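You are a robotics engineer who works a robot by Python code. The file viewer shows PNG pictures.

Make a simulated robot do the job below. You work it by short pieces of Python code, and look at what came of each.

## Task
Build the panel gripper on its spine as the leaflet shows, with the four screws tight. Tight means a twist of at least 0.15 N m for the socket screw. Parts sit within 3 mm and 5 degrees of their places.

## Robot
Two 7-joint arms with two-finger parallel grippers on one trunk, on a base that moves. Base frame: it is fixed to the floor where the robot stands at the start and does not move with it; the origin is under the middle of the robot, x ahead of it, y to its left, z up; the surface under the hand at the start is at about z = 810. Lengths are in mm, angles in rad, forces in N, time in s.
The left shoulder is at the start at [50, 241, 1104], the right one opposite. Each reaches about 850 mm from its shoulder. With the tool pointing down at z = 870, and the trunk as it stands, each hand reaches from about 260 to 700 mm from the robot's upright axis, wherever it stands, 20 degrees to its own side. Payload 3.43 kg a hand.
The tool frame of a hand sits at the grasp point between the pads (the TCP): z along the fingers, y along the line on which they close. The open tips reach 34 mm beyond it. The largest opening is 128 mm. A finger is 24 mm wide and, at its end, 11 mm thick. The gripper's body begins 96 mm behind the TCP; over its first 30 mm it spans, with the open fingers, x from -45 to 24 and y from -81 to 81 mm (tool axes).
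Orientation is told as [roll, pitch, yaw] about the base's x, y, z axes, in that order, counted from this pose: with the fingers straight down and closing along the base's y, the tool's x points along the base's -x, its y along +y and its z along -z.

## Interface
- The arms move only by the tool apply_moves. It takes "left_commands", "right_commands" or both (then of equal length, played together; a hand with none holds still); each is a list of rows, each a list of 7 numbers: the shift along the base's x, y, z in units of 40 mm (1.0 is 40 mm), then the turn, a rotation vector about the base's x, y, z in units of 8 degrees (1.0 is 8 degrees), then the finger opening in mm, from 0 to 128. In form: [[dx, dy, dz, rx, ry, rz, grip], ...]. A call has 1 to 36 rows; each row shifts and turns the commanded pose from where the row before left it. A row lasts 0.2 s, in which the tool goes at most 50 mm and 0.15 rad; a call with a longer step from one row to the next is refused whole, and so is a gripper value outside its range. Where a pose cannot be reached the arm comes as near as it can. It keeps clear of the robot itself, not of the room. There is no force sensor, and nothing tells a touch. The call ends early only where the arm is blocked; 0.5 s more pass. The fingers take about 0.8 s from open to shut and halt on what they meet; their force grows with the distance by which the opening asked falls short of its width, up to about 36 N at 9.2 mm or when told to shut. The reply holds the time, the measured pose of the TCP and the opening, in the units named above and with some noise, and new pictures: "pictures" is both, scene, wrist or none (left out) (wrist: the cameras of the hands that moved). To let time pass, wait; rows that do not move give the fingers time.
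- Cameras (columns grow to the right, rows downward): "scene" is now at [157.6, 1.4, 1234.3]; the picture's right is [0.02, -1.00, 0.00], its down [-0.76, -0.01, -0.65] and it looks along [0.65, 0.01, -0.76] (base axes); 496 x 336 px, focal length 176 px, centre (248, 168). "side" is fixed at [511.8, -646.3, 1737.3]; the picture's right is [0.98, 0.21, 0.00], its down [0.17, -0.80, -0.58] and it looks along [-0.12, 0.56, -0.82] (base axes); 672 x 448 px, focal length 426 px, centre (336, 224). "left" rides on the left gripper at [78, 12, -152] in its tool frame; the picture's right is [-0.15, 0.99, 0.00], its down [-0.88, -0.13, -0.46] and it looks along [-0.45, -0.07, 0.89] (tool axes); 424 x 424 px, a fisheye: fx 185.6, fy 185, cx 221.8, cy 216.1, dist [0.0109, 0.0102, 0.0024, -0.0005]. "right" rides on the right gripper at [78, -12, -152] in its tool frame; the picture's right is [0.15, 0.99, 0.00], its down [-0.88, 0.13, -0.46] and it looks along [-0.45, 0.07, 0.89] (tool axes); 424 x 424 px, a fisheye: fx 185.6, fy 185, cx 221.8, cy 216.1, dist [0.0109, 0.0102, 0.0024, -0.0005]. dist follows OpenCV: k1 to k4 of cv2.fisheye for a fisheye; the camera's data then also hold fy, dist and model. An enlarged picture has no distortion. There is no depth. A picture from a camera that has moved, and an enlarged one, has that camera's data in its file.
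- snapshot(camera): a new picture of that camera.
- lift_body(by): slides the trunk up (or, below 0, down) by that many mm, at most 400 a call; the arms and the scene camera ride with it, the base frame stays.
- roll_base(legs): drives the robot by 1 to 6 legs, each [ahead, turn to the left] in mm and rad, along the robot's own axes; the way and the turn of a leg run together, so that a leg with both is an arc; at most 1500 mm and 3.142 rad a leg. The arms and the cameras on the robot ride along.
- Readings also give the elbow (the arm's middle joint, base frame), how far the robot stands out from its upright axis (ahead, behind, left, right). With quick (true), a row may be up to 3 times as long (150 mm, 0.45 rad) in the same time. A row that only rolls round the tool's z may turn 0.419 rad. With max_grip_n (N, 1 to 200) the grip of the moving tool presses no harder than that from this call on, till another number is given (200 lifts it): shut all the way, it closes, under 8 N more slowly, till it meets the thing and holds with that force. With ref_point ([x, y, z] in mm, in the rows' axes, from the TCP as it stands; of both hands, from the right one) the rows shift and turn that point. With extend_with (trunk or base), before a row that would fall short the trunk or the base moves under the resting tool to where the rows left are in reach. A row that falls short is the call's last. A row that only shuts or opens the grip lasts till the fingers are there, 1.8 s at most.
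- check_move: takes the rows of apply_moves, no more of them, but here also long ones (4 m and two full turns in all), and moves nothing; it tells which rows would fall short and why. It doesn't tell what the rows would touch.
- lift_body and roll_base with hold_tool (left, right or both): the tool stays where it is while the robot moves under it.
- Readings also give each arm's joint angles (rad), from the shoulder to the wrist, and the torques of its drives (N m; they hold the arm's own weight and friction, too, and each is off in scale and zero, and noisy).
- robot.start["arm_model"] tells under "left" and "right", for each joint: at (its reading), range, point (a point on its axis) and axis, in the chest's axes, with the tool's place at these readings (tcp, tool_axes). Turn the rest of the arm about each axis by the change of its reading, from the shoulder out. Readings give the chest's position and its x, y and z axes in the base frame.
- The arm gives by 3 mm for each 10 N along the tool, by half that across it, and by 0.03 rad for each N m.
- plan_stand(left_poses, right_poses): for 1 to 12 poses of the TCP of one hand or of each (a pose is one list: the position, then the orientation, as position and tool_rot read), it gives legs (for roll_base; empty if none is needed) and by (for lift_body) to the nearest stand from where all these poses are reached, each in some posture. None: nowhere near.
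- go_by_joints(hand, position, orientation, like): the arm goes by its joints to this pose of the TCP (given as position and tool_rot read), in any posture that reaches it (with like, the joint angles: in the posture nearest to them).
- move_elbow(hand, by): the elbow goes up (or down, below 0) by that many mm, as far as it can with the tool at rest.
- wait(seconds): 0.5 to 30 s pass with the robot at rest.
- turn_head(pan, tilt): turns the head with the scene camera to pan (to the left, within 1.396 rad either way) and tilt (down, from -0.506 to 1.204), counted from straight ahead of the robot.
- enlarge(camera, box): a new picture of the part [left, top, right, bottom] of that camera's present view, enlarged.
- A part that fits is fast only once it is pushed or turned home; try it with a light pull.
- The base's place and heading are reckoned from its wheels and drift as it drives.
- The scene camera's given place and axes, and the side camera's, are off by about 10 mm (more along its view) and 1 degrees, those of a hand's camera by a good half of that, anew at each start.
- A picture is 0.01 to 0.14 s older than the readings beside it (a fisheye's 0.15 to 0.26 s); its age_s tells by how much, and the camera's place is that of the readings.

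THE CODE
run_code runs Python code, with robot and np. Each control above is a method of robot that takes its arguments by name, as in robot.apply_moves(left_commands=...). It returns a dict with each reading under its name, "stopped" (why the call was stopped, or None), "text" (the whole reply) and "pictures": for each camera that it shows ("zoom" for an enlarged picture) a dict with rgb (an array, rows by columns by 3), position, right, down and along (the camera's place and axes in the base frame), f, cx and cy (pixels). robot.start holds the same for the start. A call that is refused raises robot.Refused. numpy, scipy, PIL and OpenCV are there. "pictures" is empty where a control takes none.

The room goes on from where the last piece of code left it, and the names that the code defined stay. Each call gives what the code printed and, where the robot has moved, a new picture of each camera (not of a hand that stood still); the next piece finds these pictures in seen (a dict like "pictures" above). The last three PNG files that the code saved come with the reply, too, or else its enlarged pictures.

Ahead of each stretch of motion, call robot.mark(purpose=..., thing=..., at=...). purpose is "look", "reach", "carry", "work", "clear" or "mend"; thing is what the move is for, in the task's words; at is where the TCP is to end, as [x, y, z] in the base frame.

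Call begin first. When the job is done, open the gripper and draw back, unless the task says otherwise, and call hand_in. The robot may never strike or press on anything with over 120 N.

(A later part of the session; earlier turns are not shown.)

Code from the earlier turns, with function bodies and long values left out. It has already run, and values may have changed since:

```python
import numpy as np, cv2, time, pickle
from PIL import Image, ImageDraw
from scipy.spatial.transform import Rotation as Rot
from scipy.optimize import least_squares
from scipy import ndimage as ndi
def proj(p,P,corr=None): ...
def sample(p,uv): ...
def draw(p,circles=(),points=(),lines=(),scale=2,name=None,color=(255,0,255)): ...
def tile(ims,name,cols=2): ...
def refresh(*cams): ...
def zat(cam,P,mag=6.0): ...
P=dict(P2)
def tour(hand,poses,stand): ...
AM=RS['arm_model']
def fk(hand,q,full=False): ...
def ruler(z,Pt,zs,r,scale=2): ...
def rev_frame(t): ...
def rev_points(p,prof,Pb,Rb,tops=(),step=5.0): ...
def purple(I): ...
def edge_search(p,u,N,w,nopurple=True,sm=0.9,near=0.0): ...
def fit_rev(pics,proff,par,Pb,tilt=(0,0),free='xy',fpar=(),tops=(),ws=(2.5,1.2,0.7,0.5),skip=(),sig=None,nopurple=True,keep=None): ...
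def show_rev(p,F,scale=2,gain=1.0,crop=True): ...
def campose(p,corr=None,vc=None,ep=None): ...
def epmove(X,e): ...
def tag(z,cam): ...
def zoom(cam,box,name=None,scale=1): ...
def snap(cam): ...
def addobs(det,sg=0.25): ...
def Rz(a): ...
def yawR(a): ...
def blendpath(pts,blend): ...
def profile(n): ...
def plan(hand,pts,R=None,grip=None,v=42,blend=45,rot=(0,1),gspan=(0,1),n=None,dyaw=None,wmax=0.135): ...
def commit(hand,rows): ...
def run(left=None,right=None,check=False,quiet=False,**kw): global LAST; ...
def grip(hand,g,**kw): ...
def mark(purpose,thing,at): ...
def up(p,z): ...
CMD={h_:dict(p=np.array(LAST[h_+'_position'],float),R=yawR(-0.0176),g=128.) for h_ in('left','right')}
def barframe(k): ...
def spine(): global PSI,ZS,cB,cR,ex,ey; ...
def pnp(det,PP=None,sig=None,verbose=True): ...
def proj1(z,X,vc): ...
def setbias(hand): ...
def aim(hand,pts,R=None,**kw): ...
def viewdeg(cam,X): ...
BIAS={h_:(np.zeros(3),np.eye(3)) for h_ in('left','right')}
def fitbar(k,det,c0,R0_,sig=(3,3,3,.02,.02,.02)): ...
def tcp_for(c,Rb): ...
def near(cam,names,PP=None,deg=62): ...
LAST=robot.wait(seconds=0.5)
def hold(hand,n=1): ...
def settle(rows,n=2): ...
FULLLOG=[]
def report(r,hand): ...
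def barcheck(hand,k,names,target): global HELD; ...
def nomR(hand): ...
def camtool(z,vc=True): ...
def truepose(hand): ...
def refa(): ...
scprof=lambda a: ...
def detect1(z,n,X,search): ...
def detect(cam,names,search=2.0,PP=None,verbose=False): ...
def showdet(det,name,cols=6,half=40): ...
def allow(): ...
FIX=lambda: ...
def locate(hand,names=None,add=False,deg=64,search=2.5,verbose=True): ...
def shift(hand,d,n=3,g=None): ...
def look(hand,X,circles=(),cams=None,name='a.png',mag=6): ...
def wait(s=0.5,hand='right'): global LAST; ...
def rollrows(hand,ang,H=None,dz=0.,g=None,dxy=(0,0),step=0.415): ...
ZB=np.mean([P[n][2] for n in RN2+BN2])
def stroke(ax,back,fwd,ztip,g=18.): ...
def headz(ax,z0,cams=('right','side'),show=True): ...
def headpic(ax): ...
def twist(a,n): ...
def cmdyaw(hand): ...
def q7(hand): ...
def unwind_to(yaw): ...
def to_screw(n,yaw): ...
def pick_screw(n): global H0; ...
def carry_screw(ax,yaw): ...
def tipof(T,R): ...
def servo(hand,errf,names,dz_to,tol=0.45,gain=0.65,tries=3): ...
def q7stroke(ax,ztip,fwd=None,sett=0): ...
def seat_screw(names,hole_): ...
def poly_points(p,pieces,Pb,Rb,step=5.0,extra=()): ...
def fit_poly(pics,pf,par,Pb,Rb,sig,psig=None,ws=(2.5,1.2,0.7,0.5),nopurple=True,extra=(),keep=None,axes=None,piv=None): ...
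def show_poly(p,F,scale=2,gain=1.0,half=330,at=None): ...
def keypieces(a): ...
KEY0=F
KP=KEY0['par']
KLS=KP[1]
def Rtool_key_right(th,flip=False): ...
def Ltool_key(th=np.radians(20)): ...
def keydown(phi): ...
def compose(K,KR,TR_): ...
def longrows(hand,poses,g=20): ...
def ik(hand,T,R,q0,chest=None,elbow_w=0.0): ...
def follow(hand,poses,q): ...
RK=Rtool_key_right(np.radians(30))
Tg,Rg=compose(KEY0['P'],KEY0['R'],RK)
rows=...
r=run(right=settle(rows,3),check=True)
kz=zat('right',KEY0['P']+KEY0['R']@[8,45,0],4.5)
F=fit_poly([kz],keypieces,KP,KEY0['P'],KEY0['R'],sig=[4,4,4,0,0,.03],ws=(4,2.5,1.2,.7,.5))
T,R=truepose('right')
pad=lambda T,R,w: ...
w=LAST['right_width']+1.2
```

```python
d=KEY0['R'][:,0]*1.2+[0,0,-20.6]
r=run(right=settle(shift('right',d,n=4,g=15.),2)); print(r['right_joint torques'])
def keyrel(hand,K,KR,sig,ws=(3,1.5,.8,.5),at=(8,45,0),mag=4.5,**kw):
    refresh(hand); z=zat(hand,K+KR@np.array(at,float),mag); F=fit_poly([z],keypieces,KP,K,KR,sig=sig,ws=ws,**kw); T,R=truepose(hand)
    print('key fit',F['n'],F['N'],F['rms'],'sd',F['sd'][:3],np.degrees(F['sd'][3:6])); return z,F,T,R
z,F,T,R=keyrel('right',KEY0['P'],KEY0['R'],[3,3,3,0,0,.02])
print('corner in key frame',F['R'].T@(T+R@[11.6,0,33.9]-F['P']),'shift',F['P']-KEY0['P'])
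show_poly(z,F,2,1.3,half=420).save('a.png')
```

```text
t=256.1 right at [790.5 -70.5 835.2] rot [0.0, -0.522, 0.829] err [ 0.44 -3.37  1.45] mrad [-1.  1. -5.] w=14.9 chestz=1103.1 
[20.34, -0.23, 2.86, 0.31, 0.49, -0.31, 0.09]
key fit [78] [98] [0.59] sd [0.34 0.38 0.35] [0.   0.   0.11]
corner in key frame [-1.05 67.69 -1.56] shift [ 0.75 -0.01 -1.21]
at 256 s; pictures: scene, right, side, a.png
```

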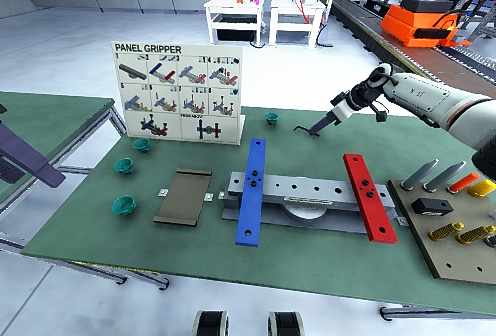

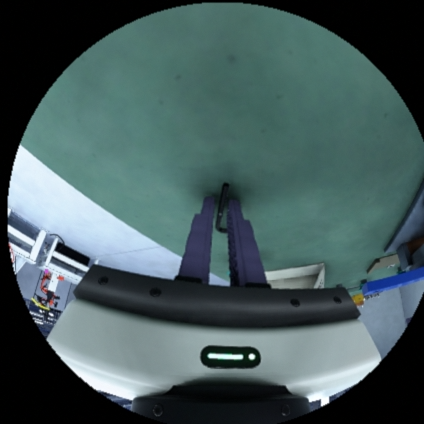

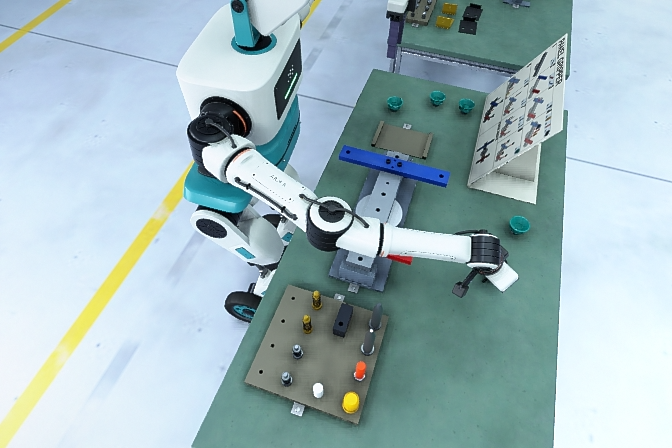

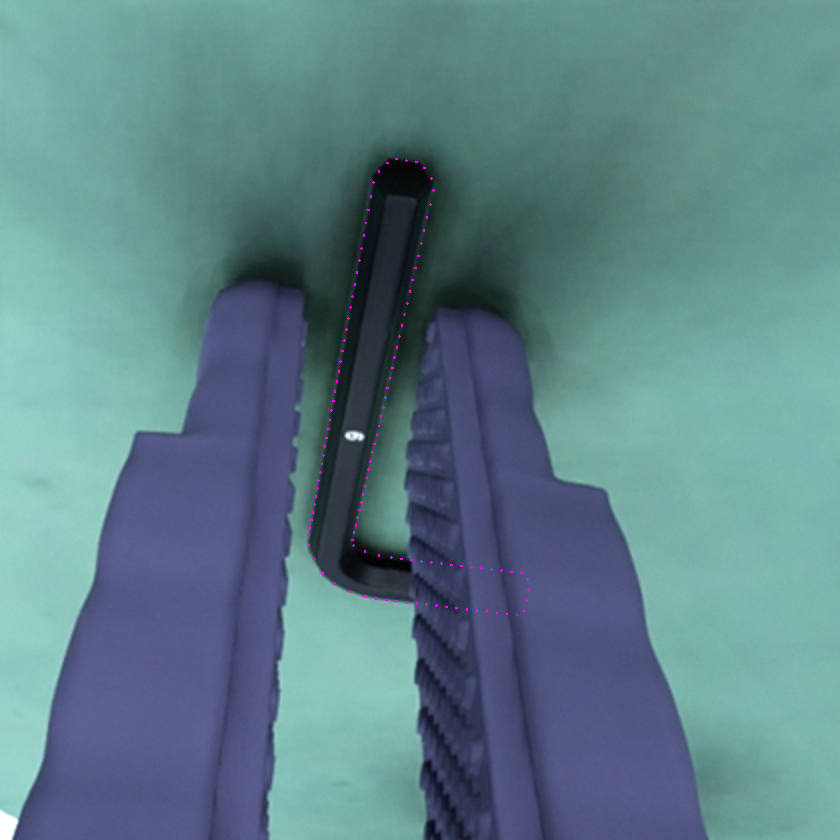

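```python
print(FULLLOG[-2]['right_joint torques'],FULLLOG[-1]['right_joint torques'])
r=run(right=settle(shift('right',KEY0['R'][:,0]*0.5+[0,0,-1.8],n=1),2)); print(r['right_joint torques'])
z,F,T,R=keyrel('right',KEY0['P'],KEY0['R'],[3,3,3,0,0,.02])
print('corner in key frame',F['R'].T@(T+R@[11.6,0,33.9]-F['P']),'shift',F['P']-KEY0['P'])
show_poly(z,F,2,1.3,half=420).save('a.png')
```

```text
[20.47, 0.27, 3.37, -0.14, 0.4, -0.55, 0.01] [20.34, -0.23, 2.86, 0.31, 0.49, -0.31, 0.09]
t=256.8 right at [790.4 -70.5 835.2] rot [0.0, -0.522, 0.829] err [ 0.71 -3.71  3.25] mrad [-1.  1. -5.] w=14.9 chestz=1103.1 
[18.39, -0.36, 2.48, -0.1, 0.26, -0.33, 0.02]
key fit [82] [103] [0.59] sd [0.33 0.37 0.33] [0.   0.   0.12]
corner in key frame [-0.67 67.73 -1.48] shift [ 1.02 -0.2  -1.33]
at 257 s; pictures: scene, side, a.png
```

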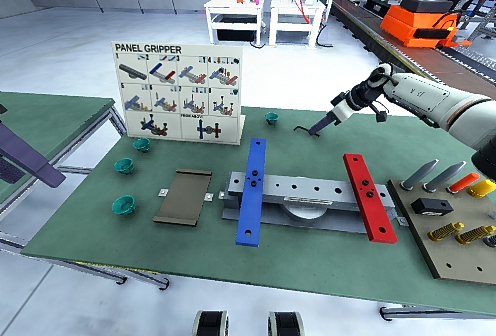

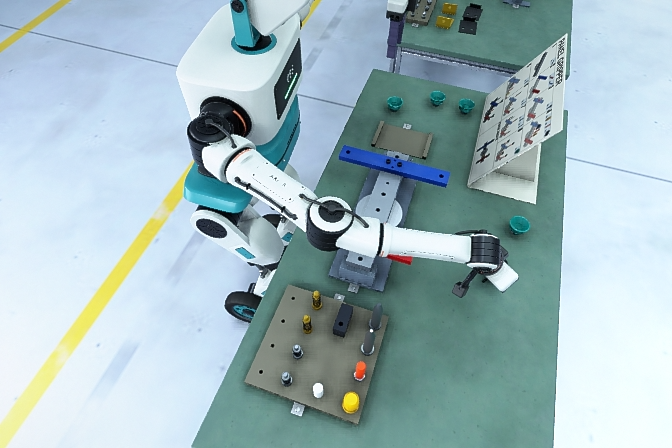

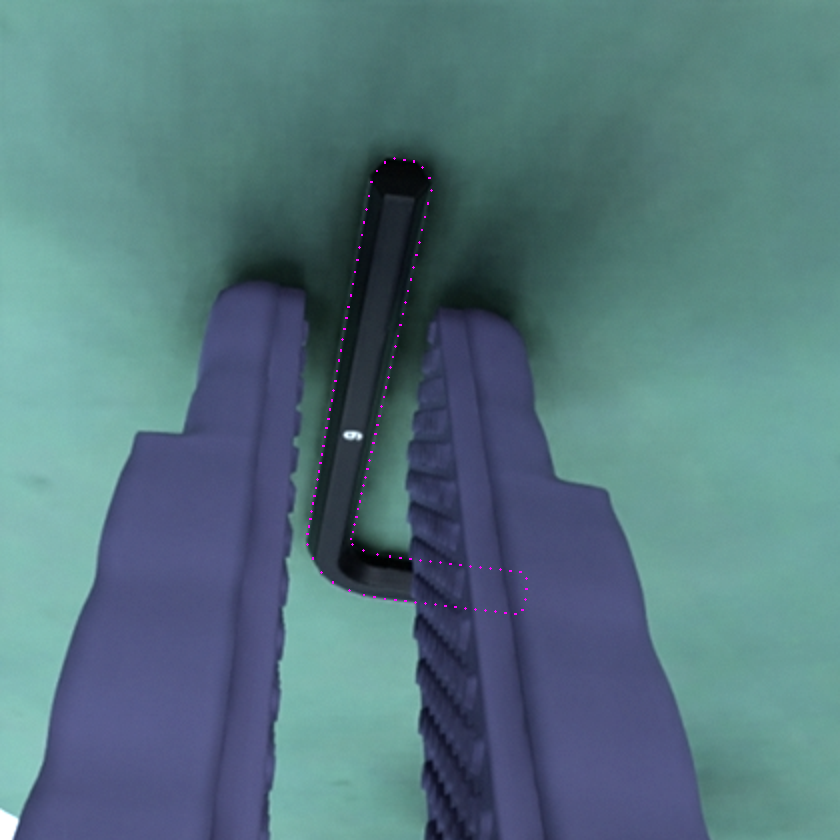

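```python
Tpick=(CMD['right']['p'].copy(),CMD['right']['R'].copy())
r=grip('right',0)
mark('carry','hex key',[568,31,1040])
r=run(right=settle(shift('right',[-4,0,40],n=4),2))
T0,R0_=T,R; HK=(R0_.T@(F['P']-T0),R0_.T@F['R'])
refresh('right'); T,R=truepose('right'); K,KR=T+R@HK[0],R@HK[1]
z=zat('right',K+KR@[8,45,0],4.5); refresh('scene'); zs=zat('scene',K+KR@[8,45,0],6)
F=dict(P=K,R=KR,pieces=keypieces(KP)); tile([show_poly(z,F,2,1.3,half=420),show_poly(zs,F,2.5,1.3,half=420)],'a.png')
```

```text
t=257.6 right at [790.2 -70.4 835.2] rot [-0.002, -0.525, 0.831] err [ 0.51 -3.61  3.25] mrad [-0. -2. -4.] w=5.5 chestz=1103.1 
t=258.9 right at [785.5 -69.6 871.4] rot [0.0, -0.522, 0.828] err [-0.19 -2.81 -0.55] mrad [-1.  1. -6.] w=5.5 chestz=1103.0
at 259 s; pictures: scene, right, side, a.png
```

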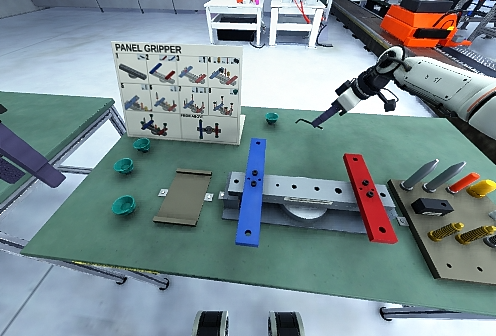

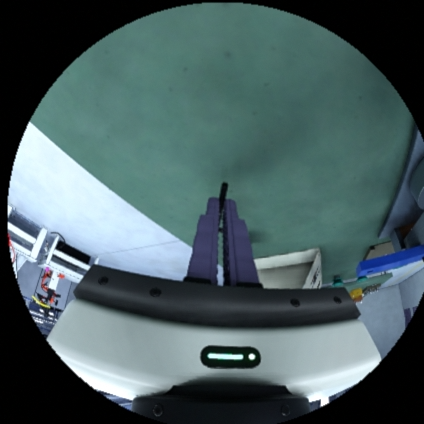

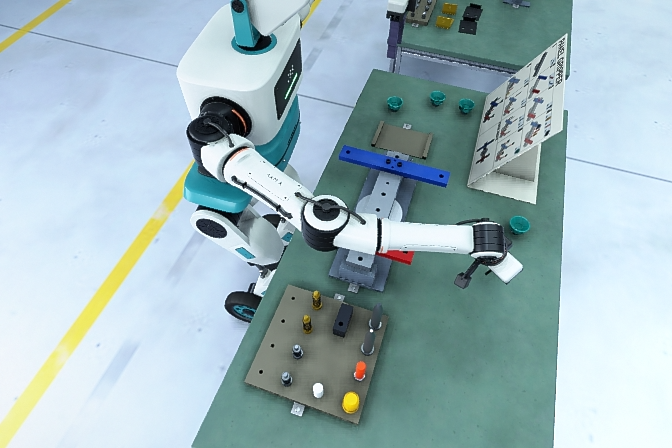

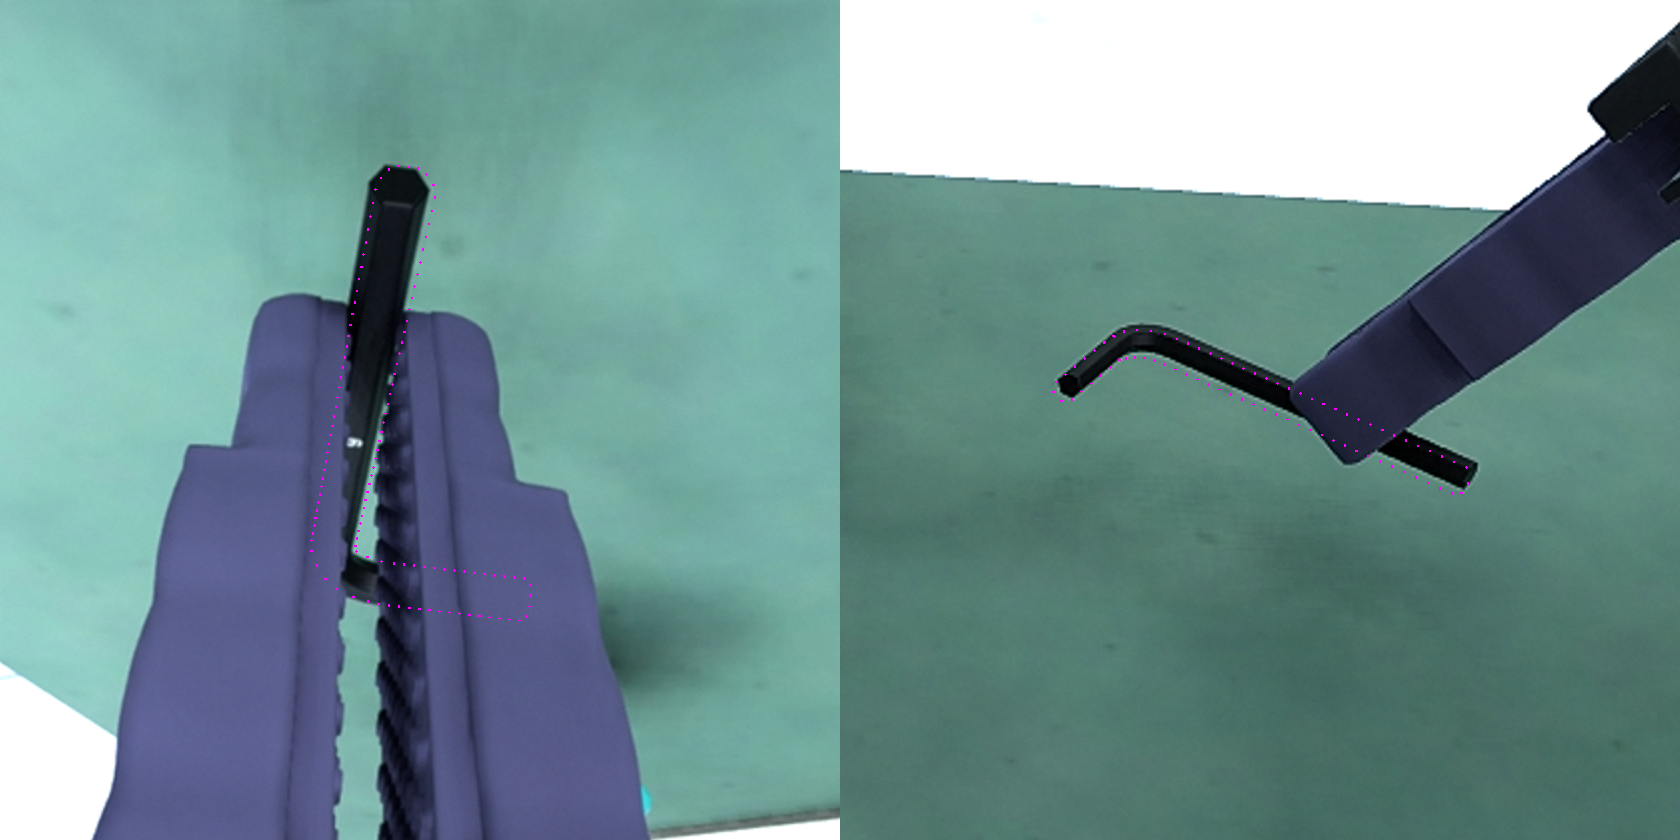

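```python
HK=(RK[1].T@(np.zeros(3)-RK[0])+RK[1].T@np.array([0,-1.2,-0.4]),RK[1].T)   # key in the right tool
Kh=np.array([560,110,1040.]); KRh=keydown(np.radians(-60))
Rh=KRh@HK[1].T; Th=Kh-Rh@HK[0]
LK=Ltool_key(); Tl,Rl=compose(Kh,KRh,LK); pre=Tl-Rl[:,2]*50
BIAS['right']=(np.array([-.5,-1.5,0.]),np.eye(3)); BIAS['left']=(np.array([0,.3,1.]),np.eye(3))
rr_=aim('right',[CMD['right']['p']+[-50,15,140],Th],R=Rh,blend=70,v=34,rot=(.05,1),wmax=.13)
ll_=aim('left',[pre+[-30,80,30],pre],R=Rl,grip=24,blend=50,n=len(rr_),gspan=(.2,1)); print(len(rr_),Th,pre)
print(robot.check_move(left_commands=ll_,right_commands=rr_)['text'])
q,e=ik('right',Th,Rh,np.array([.9,1.1,-1.0,2.0,-.7,.5,.8])); print(q,e,np.array(LAST['chest position'])+fk('right',q,True)[2][3])
follow('left',[(pre,Rl),(Tl,Rl)],np.array(LAST['left_joint angles'])); print(LAST['left_joint angles'],LAST['right_elbow'])
```

```text
19 [ 568.73   29.47 1040.  ] [ 552.14  123.62 1110.93]
every row is in reach
[ 0.51  1.21 -0.56  2.06 -0.57  0.43  0.31] 0.00127173386759705 [ 209.05 -334.94 1008.  ]
   [ 2.03  0.18 -1.45  1.37  1.91 -1.51  0.24] 0.0
   [ 1.96  0.16 -1.5   1.4   1.85 -1.42  0.26] 0.0
[2.075, 1.358, -1.642, 1.993, 1.85, -1.909, 0.581] [405.5, -192.6, 1092.2]
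at 259 s; pictures: scene, side
```

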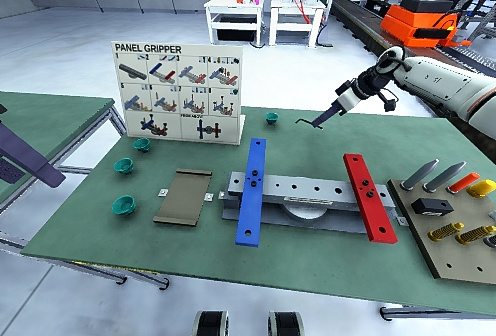

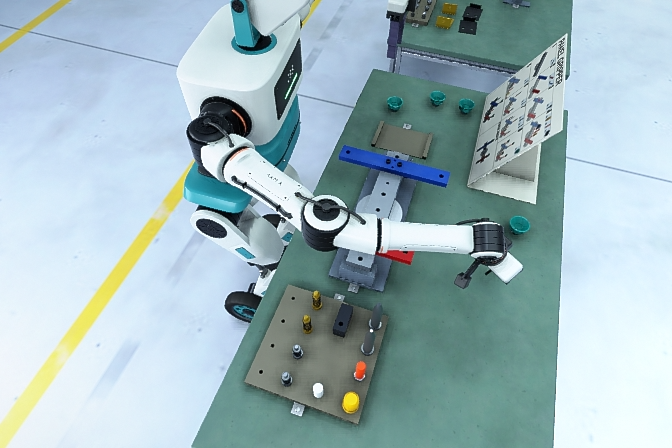

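```python
mark('carry','hex key',Th)
r=run(left=settle(ll_,3),right=settle(rr_,3)); print(r['right_joint angles'],r['right_elbow'],r['left_joint angles'])
refresh('right','left','scene','side')
T,R=truepose('right'); K,KR=T+R@HK[0],R@HK[1]; print(K)
at=K+KR@[10,35,0]
zs=[zat('left',at,4.5),zat('scene',at,5),zat('side',at,6),zat('right',at,4.5)]
F=dict(P=K,R=KR,pieces=keypieces(KP)); tile([show_poly(z,F,2,1.3,half=330,at=at) for z in zs],'a.png')
```

```text
t=263.4 left at [ 553.9  124.7 1110.8] rot [-0.001, -0.352, -1.041] err [1.76 1.38 0.87] mrad [-3. -1.  6.] w=23.9 chestz=1104.3 
t=263.4 right at [ 567.3   26.9 1041.4] rot [-1.568, -0.005, 2.616] err [-1.93 -4.07  1.4 ] mrad [ 0.  6. -2.] w=5.5 chestz=1104.3 
[0.562, 1.255, -0.632, 2.061, -0.454, 0.414, 0.22] [199.2, -341.0, 1024.1] [2.011, 0.183, -1.421, 1.377, 1.878, -1.522, 0.25]
[ 561.87  108.83 1041.78]
at 263 s; pictures: scene, right, left, side, a.png
```

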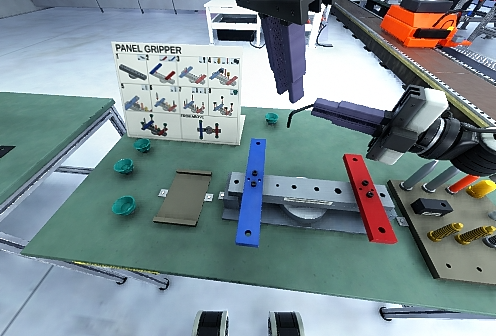

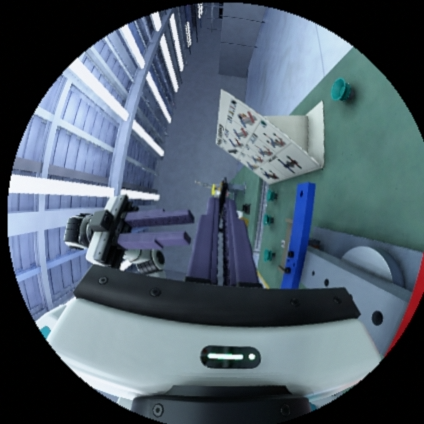

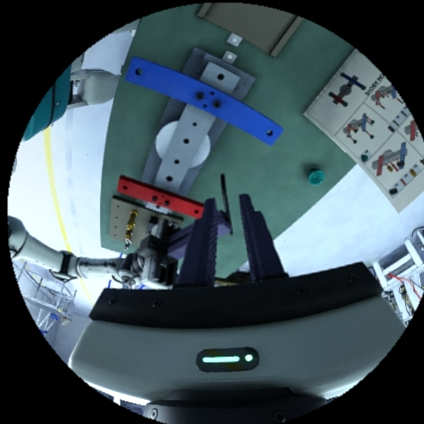

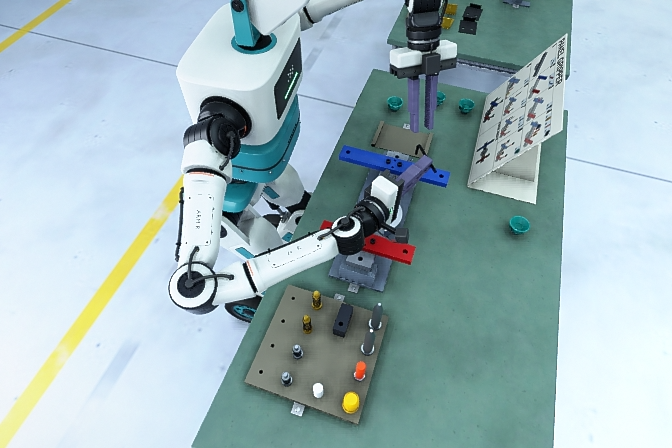

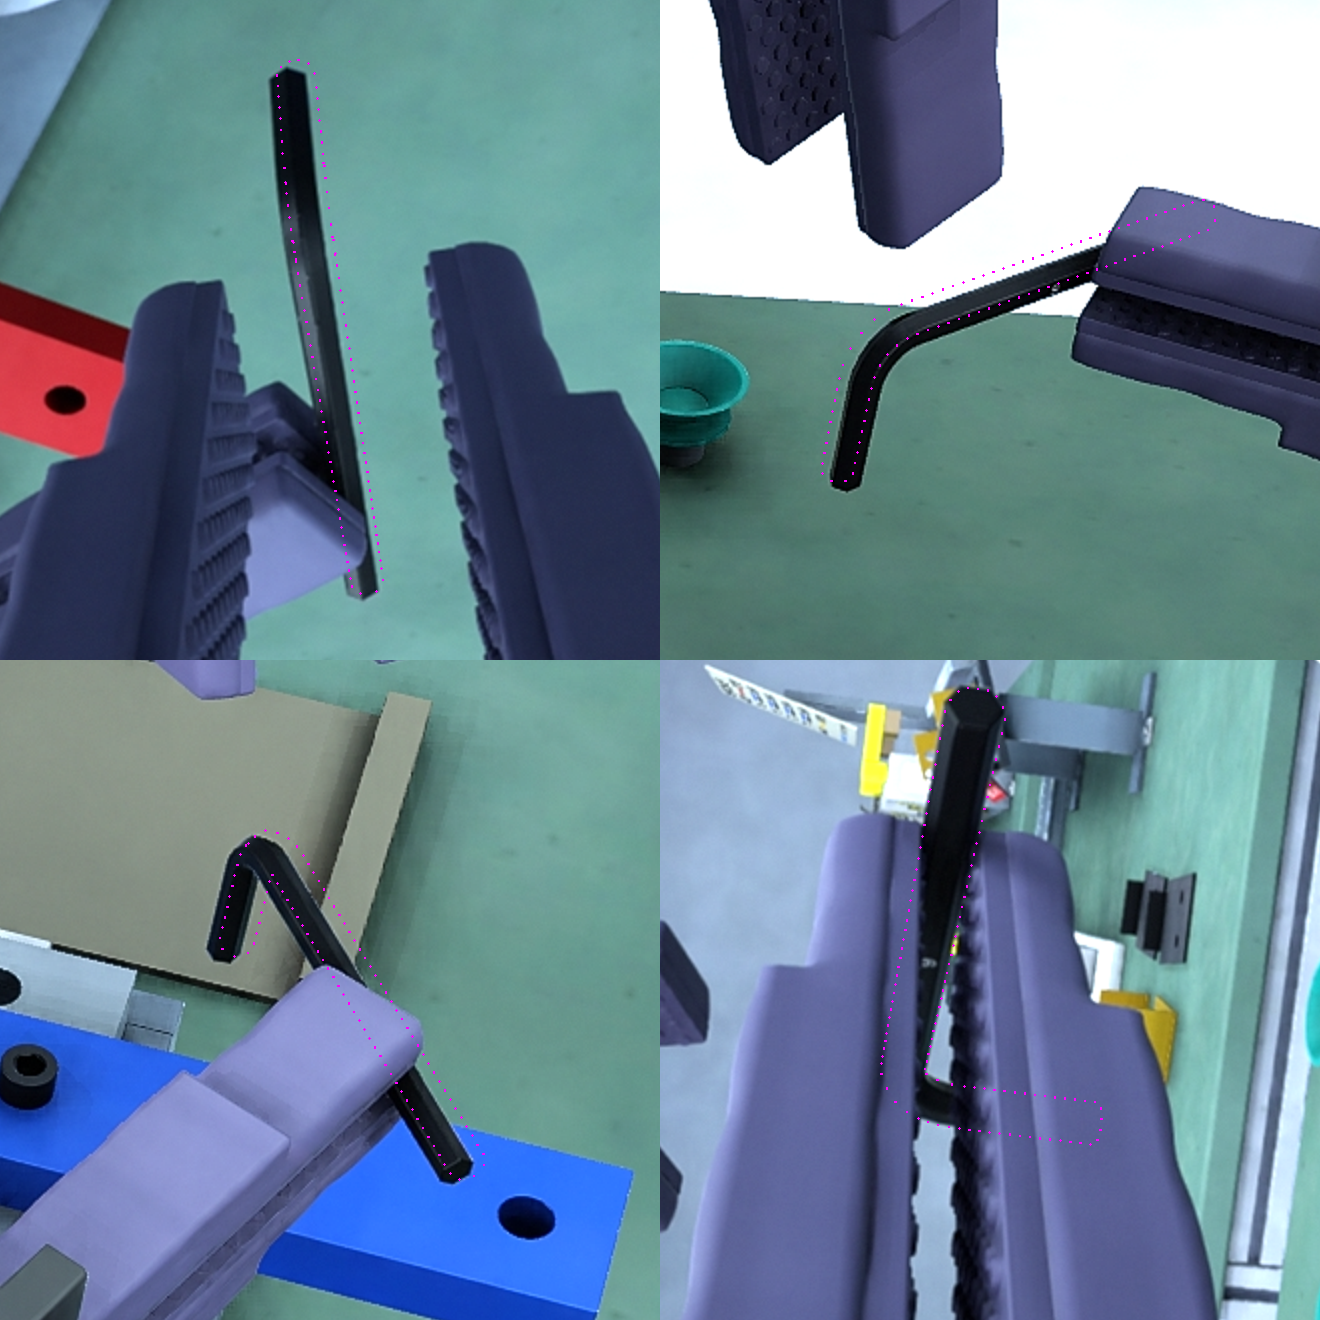

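```python
SPN=['endL','v1','v2','org','yel','endR','bF2','bB2','bdL2','bdR2','rF2','rB2','rdL2','rdR2']
def update_spine(cams=('scene','side')):
    """refit the spine with its bars as one body that may shift in its stand"""
    refresh(*cams); det=[]
    for c in cams:
        d,cv=detect(c,[n for n in SPN if n not in GONE],search=1.5); det+=d
    def f(x): return np.concatenate([(proj(z,epmove(P[n],x*[1,1,.001]))-d['uv'])/.3 for n,z,d in det])
    s=least_squares(f,np.zeros(3),loss='soft_l1',f_scale=2); print('spine shift',s.x,len(det),'rms',round(.3*s.fun.std(),2))
    for n in set(SPN+['sLb','sLf','sRb','sRf','bsF2','bsB2','rsF2','rsB2']): P[n]=epmove(P[n],s.x*[1,1,.001])
    spine()
GONE=set(); update_spine()
Tl_,Rl_=locate('left',SPN)
zs[0]=zat('left',at,4.5)
F=fit_poly(zs[:3],keypieces,KP,K+[-2,-2,-.5],KR,sig=[4,4,4,.03,.03,.03],ws=(3,2,1.2,.7,.5),piv=at); print(F['P'],np.degrees(Rot.from_matrix(F['R']@KRh.T).as_rotvec()),F['n'],F['N'],F['rms'],F['sd'][:3])
K,KR=F['P'],F['R']; Tl,Rl=compose(K,KR,LK); print(Tl-Tl_)
tile([show_poly(z,F,2,1.3,half=330,at=at) for z in zs[:3]],'a.png',3)
HKR=(R.T@(K-T),R.T@KR); print(HKR[0],HK[0])
```

```text
spine shift [ 0.06 -0.2  -3.05] 21 rms 0.12
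pnp ('left', 263.4) 14 [-1.64  0.68  0.06  1.28  1.38 -0.38] sd [0.28 0.18 0.2 ] rms px 0.12
true [ 553.54  125.93 1110.44] [ -0.05 -20.04 -59.74] bias [1.4 2.6 0.5] [-1.   0.4  4.3]
[ 559.73  107.42 1041.25] [ 0.02  0.33 -0.13] [99, 68, 72] [103, 69, 79] [0.22, 0.18, 0.44] [0.06 0.09 0.08]
[  7.01 -19.7  -45.24]
[-48.96   0.53  63.08] [-47.82   0.    65.38]
at 263 s; pictures: a.png
```

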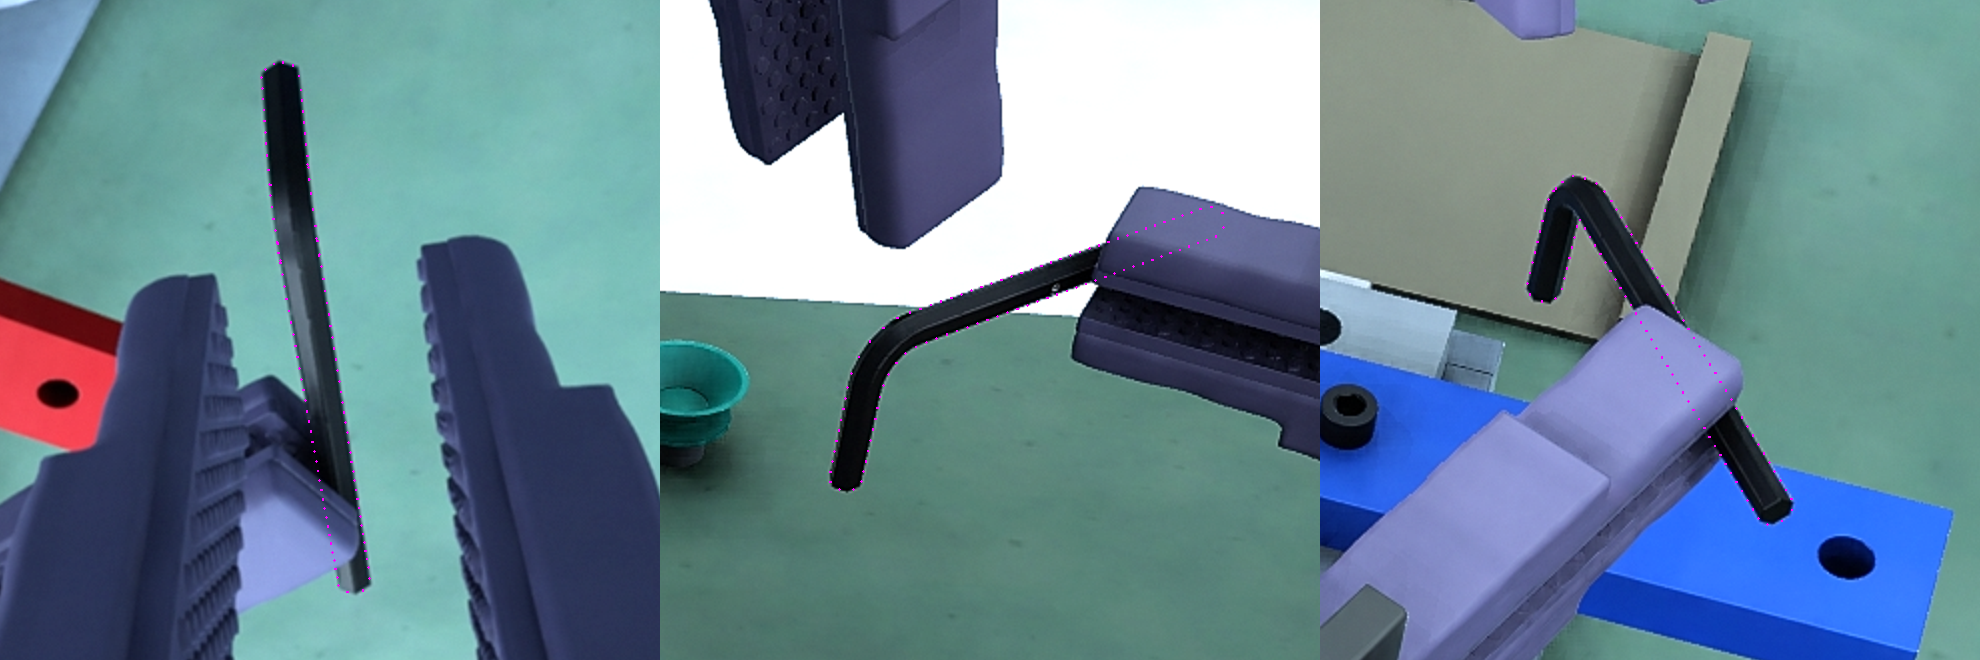

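```python
mark('reach','hex key',Tl)
BIAS['left']=(np.array([1.0,1.7,.7]),Rot.from_rotvec([0,0,.003]).as_matrix())
rows=aim('left',[Tl],R=Rl,grip=16,v=16)
r=run(left=settle(rows,2)); report(r,'right')
T2,R2=locate('left',SPN); refresh('scene','side')
zs=[zat('left',at,4.5),zat('scene',at,5),zat('side',at,6)]
F=fit_poly(zs,keypieces,KP,K,KR,sig=[2,2,2,.01,.01,.01],ws=(1.5,1,.7,.5),piv=at); print(F['P']-K,F['n'],F['N'],F['rms'])
K,KR=F['P'],F['R']; Tl,Rl=compose(K,KR,LK); print('left error in key frame',KR.T@(T2+34*R2[:,2]-Tl-34*Rl[:,2]),np.degrees(KR.T@Rot.from_matrix(R2@Rl.T).as_rotvec()))
tile([show_poly(z,F,2,1.3,half=330,at=at) for z in zs],'a.png',3)
```

```text
t=264.9 left at [ 562.1  107.5 1063.1] rot [-0.001, -0.352, -1.05] err [ 2.56  2.98 -1.4 ] mrad [-3. -6.  2.] w=16.0 chestz=1103.0 
t=264.9 right at [ 567.4   26.8 1041.4] rot [-1.568, -0.005, 2.616] err [-1.83 -4.17  1.4 ] mrad [ 0.  6. -2.] w=5.5 chestz=1103.0 
pnp ('left', 264.9) 14 [-0.22 -0.83  1.16  0.93  0.8  -0.82] sd [0.19 0.12 0.14] rms px 0.12
true [ 561.08  105.95 1063.26] [ -0.07 -20.03 -60.19] bias [ 1.53  1.43 -1.24] [-1.3 -4.9  1.5]
[ 0.35 -0.16 -0.21] [117, 42, 45] [125, 44, 54] [0.23, 0.3, 0.54]
left error in key frame [ 1.67  0.31 -0.24] [0.01 0.28 0.25]
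at 265 s; pictures: scene, left, side, a.png
```

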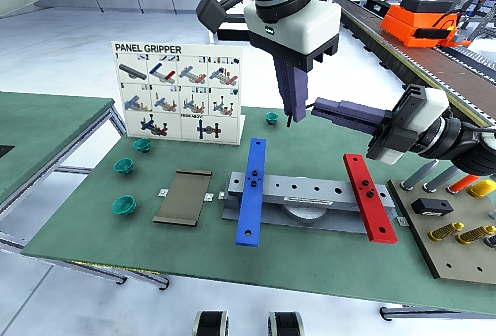

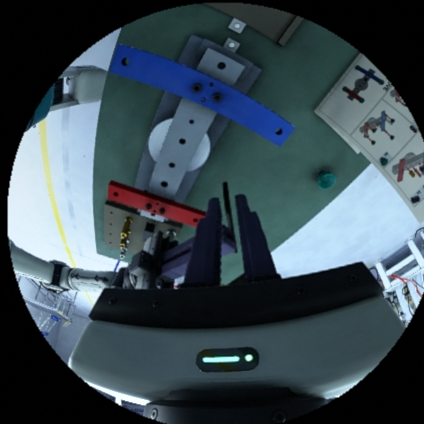

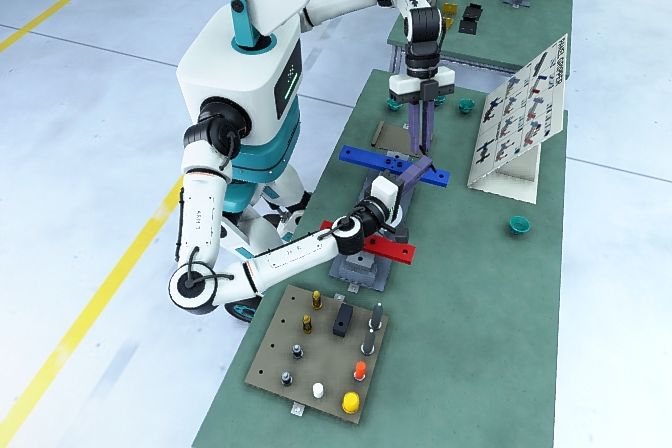

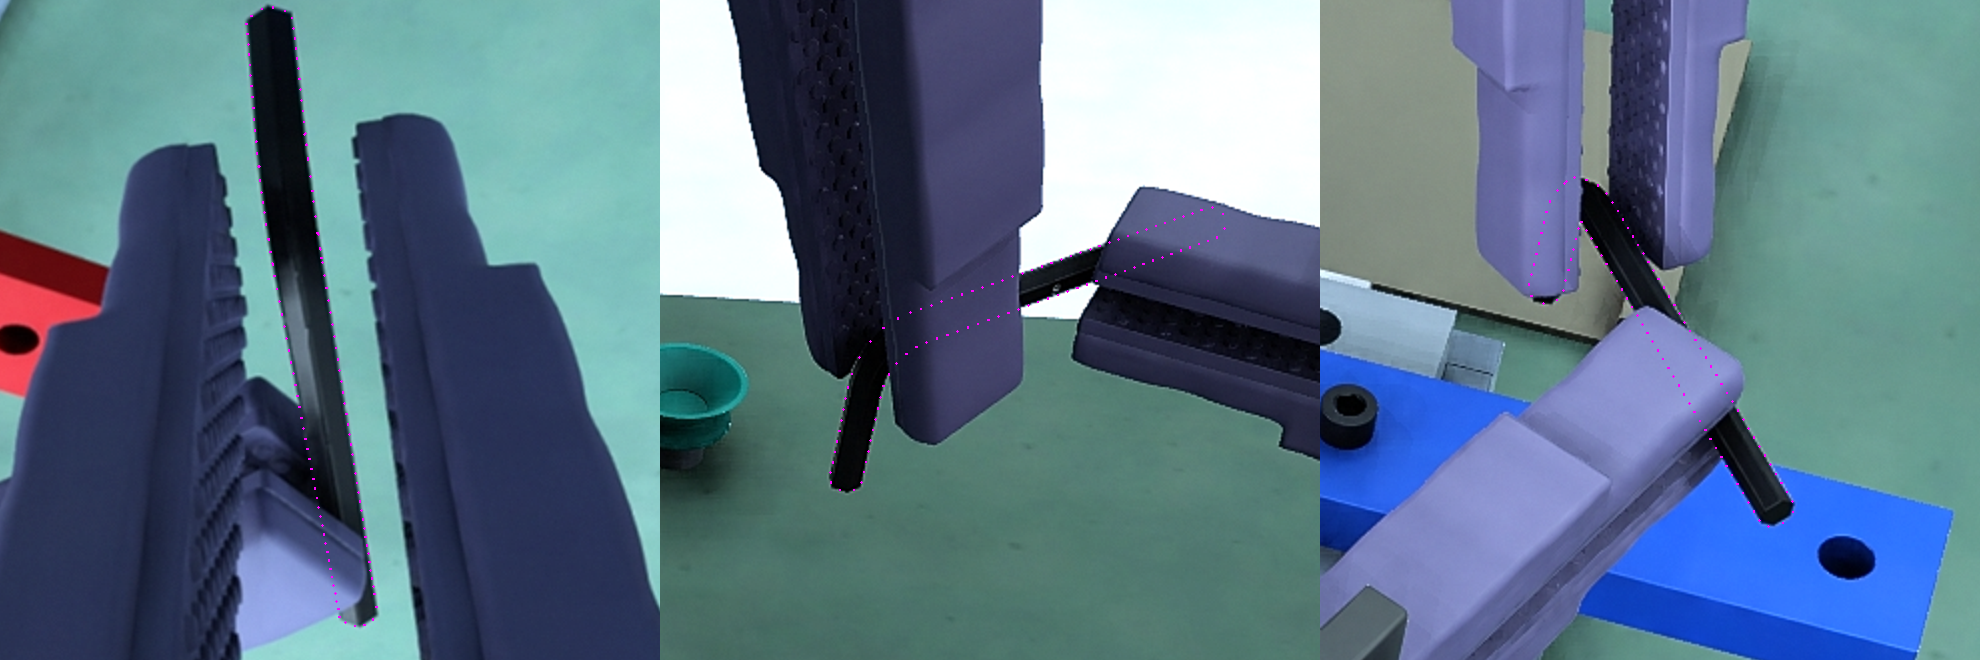

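```python
HAND_R=(CMD['right']['p'].copy(),CMD['right']['R'].copy()); HAND_L=(CMD['left']['p'].copy(),CMD['left']['R'].copy())
r=grip('left',0)
mark('clear','hex key',[520,-230,1090])
r=grip('right',22)
c=CMD['right']; rows=plan('right',[c['p']-c['R'][:,2]*70,np.array([520,-230,1090.])],blend=40,v=38)
r=run(right=rows,check=True); report(r,'left'); print(r['right_elbow'],r['right_joint angles'],r['left_joint torques'])
T2,R2=locate('left',SPN); refresh('scene','side')
zs=[zat('left',at,4.5),zat('scene',at,5),zat('side',at,6)]
F=fit_poly(zs,keypieces,KP,K,KR,sig=[3,3,3,.02,.02,.02],ws=(2.5,1.5,1,.7,.5),piv=at); print(F['P']-K,F['n'],F['N'],F['rms'])
K,KR=F['P'],F['R']; HL=(R2.T@(K-T2),R2.T@KR); print('key in left',HL[0],HL[0]+HL[1]@[KLS,0,0],'\n',HL[1],np.degrees(Rot.from_matrix(KR@KRh.T).as_rotvec()))
tile([show_poly(z,F,2,1.3,half=330,at=at) for z in zs],'a.png',3)
```

```text
t=265.7 left at [ 562.4  107.5 1063.1] rot [-0.009, -0.348, -1.05] err [ 2.86  2.98 -1.4 ] mrad [-4.  2. -1.] w=5.1 chestz=1103.0 
t=266.5 right at [ 567.4   26.8 1041.4] rot [-1.568, -0.005, 2.616] err [-1.83 -4.17  1.4 ] mrad [ 0.  6. -2.] w=21.5 chestz=1103.0 
t=269.1 right at [ 519.1 -235.4 1091.4] rot [-1.566, -0.007, 2.623] err [-0.9 -5.4  1.4] mrad [-1.  8.  5.] w=21.5 chestz=1103.7 
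t=269.1 left at [ 562.5  107.5 1063.2] rot [-0.008, -0.346, -1.046] err [ 2.96  2.98 -1.3 ] mrad [-1.  2.  4.] w=5.1 chestz=1103.7 
[133.3, -347.5, 1189.8] [0.15, 1.874, -0.548, 1.497, 0.436, 1.325, -0.353] [14.68, 1.62, 5.63, -2.69, -0.08, 0.23, 0.14]
pnp ('left', 269.1) 14 [-0.57 -0.03  0.12 -0.6  -0.45 -0.3 ] sd [0.2  0.12 0.15] rms px 0.13
true [ 561.15  106.41 1063.34] [ -0.51 -19.78 -60.04] bias [ 1.6   1.89 -1.16] [-1.2  3.5  1.6]
[ 0.31  0.14 -0.06] [68, 70, 55] [99, 72, 64] [0.57, 0.26, 0.75]
key in left [ 8.73  0.02 20.62] [19.81  0.25 51.19] 
 [[ 0.34 -0.94  0.  ]
 [ 0.01 -0.   -1.  ]
 [ 0.94  0.34  0.01]] [ 0.08  0.13 -0.28]
at 269 s; pictures: scene, right, left, side, a.png
```

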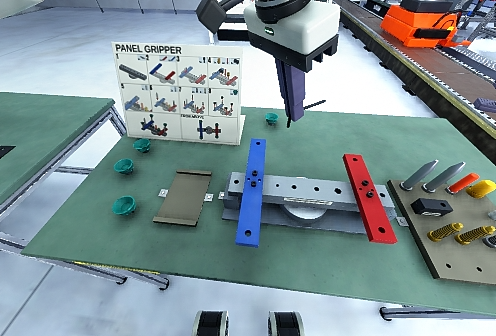

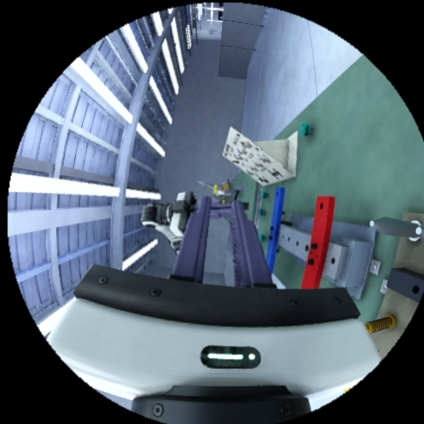

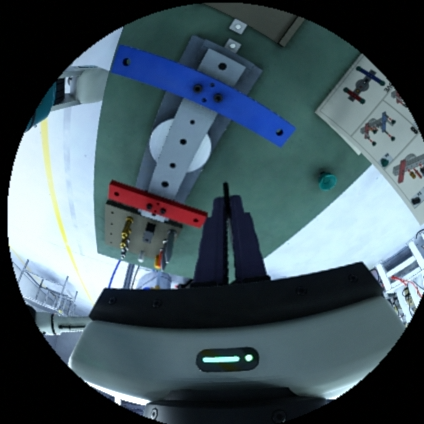

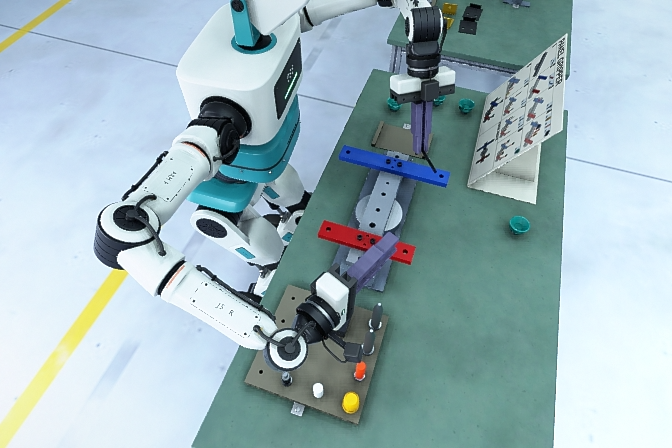

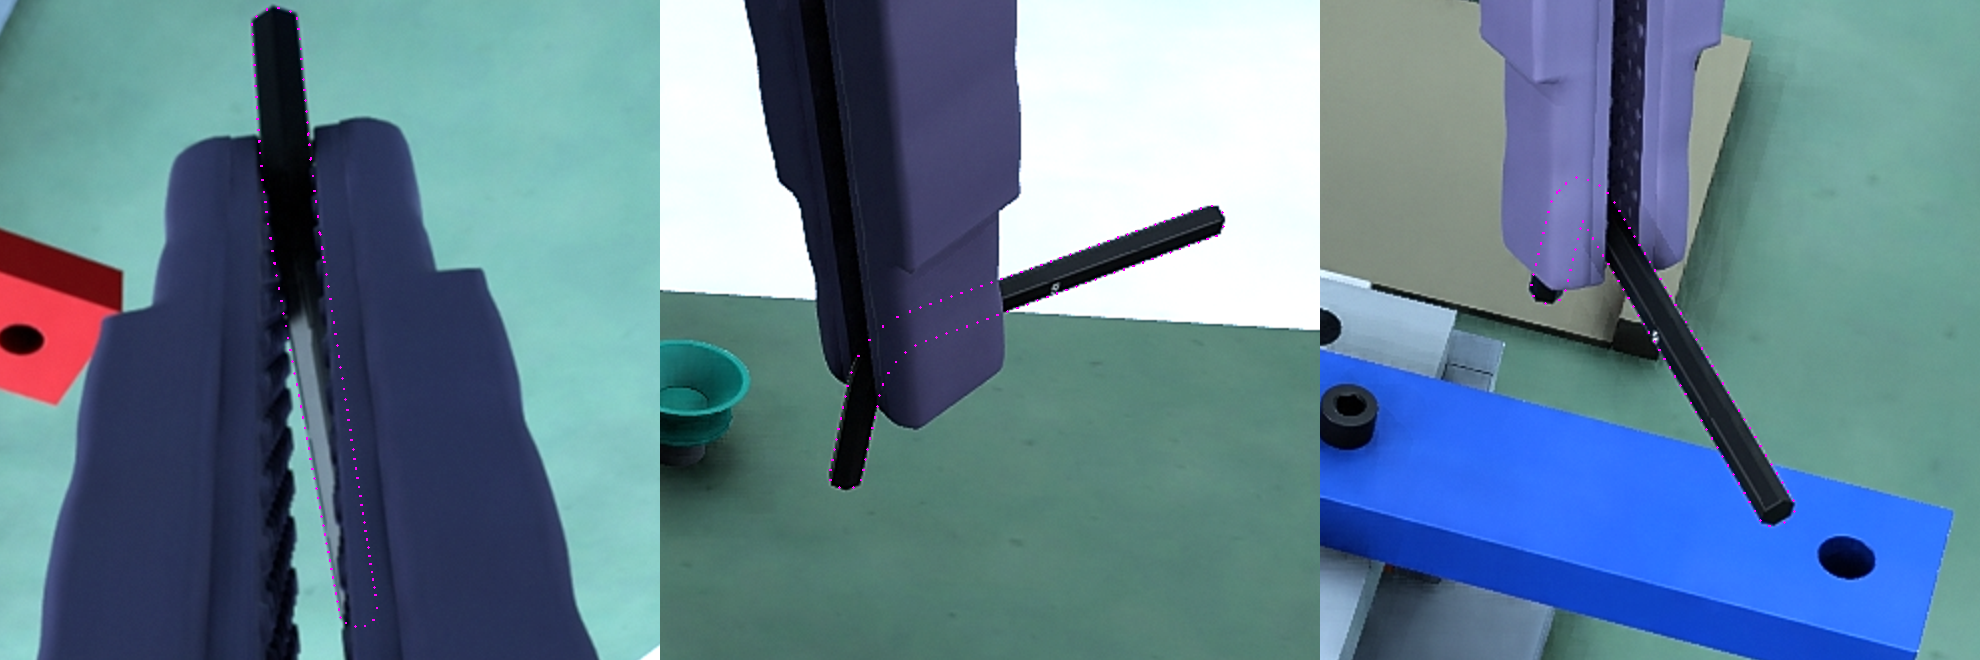

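```python
ZH=ZB+7.8
def rect(z,c,half=9,s=0.06):
    g=np.arange(-half,half,s); X,Y=np.meshgrid(g,-g)   # picture: right = +x, up = +y
    return sample(z,proj(z,np.stack([c[0]+X,c[1]+Y,c[2]+0*X],-1)))
def hexfit(z,c,R0_=3.6):
    th=np.radians(np.arange(0,360,3.)); t=np.arange(2.2,5.0,.03); best=None; c=np.array(c,float)
    for it in range(2):
        Q=c+np.stack([np.cos(th)[:,None]*t,np.sin(th)[:,None]*t,0*th[:,None]*t],-1); I=sample(z,proj(z,Q)).mean(-1)
        G=ndi.gaussian_filter1d(I,4,axis=1,order=1,mode='nearest'); k=G.argmax(1); gm=G.max(1)
        W=np.clip(G-0.5*gm[:,None],0,None)*(abs(t[None]-t[k][:,None])<0.5); te=(W*t).sum(1)/(W.sum(1)+1e-9); xy=np.stack([np.cos(th)*te,np.sin(th)*te],-1)
        def f(x):
            n=x[2]+np.radians(30+60*np.arange(6)); return ((xy-x[:2])@np.stack([np.cos(n),np.sin(n)])).max(1)-x[3]
        ss=[least_squares(f,[0,0,a,3.1],loss='cauchy',f_scale=.08) for a in np.radians([0,20,40])]; s=min(ss,key=lambda s:s.cost); c[:2]+=s.x[:2]
    return c,np.degrees(s.x[2])%60,2*s.x[3],np.median(abs(s.fun))*1.48
def sockets(names,cams,name='a.png'):
    ims=[]; out={}
    for n in names:
        for cam in cams:
            z=zat(cam,up(P[n],ZH),6); c,a,af,e=hexfit(z,up(P[n],ZH)); out[n,cam]=(c,a,af,e); print(n,cam,(c-P[n])[:2],'corner',round(a,1),'AF',round(af,2),'rms',round(e,2))
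            I=rect(z,c); I=np.clip(I/np.percentile(I[100:200,60:240].mean(-1),85)*170,0,255).astype(np.uint8); im=Image.fromarray(I); d=ImageDraw.Draw(im)
            for k in range(6):
                t=np.radians(a+60*k); u=150+np.array([np.cos(t),-np.sin(t)])*af/2/.866/.06; d.ellipse([u[0]-2,u[1]-2,u[0]+2,u[1]+2],fill=(255,0,255))
            d.text((3,3),n+' '+cam,fill=(255,255,0)); ims.append(im)
    tile(ims,name,len(cams)*2); return out
SO=sockets(['sLb','sLf','sRb','sRf'],['scene','side','left'])
```

```text
sLb scene [0.14 0.03] corner 31.7 AF 7.2 rms 0.12
sLb side [ 0.01 -0.21] corner 13.3 AF 6.51 rms 0.19
sLb left [-0.11 -0.05] corner 48.5 AF 7.05 rms 0.19
sLf scene [ 0.08 -0.13] corner 8.2 AF 6.97 rms 0.23
sLf side [ 0.12 -0.19] corner 11.0 AF 6.54 rms 0.2
sLf left [ 0.03 -0.1 ] corner 52.9 AF 7.08 rms 0.14
sRb scene [-0.1   0.09] corner 39.9 AF 6.23 rms 0.16
sRb side [-0.12 -0.29] corner 41.9 AF 6.24 rms 0.18
sRb left [ 0.01 -0.34] corner 17.7 AF 6.86 rms 0.18
sRf scene [ 0.1  -0.33] corner 28.7 AF 6.87 rms 0.2
sRf side [-0.18 -0.31] corner 6.6 AF 6.41 rms 0.19
sRf left [-0.16 -0.36] corner 26.2 AF 6.71 rms 0.18
at 269 s; pictures: a.png
```

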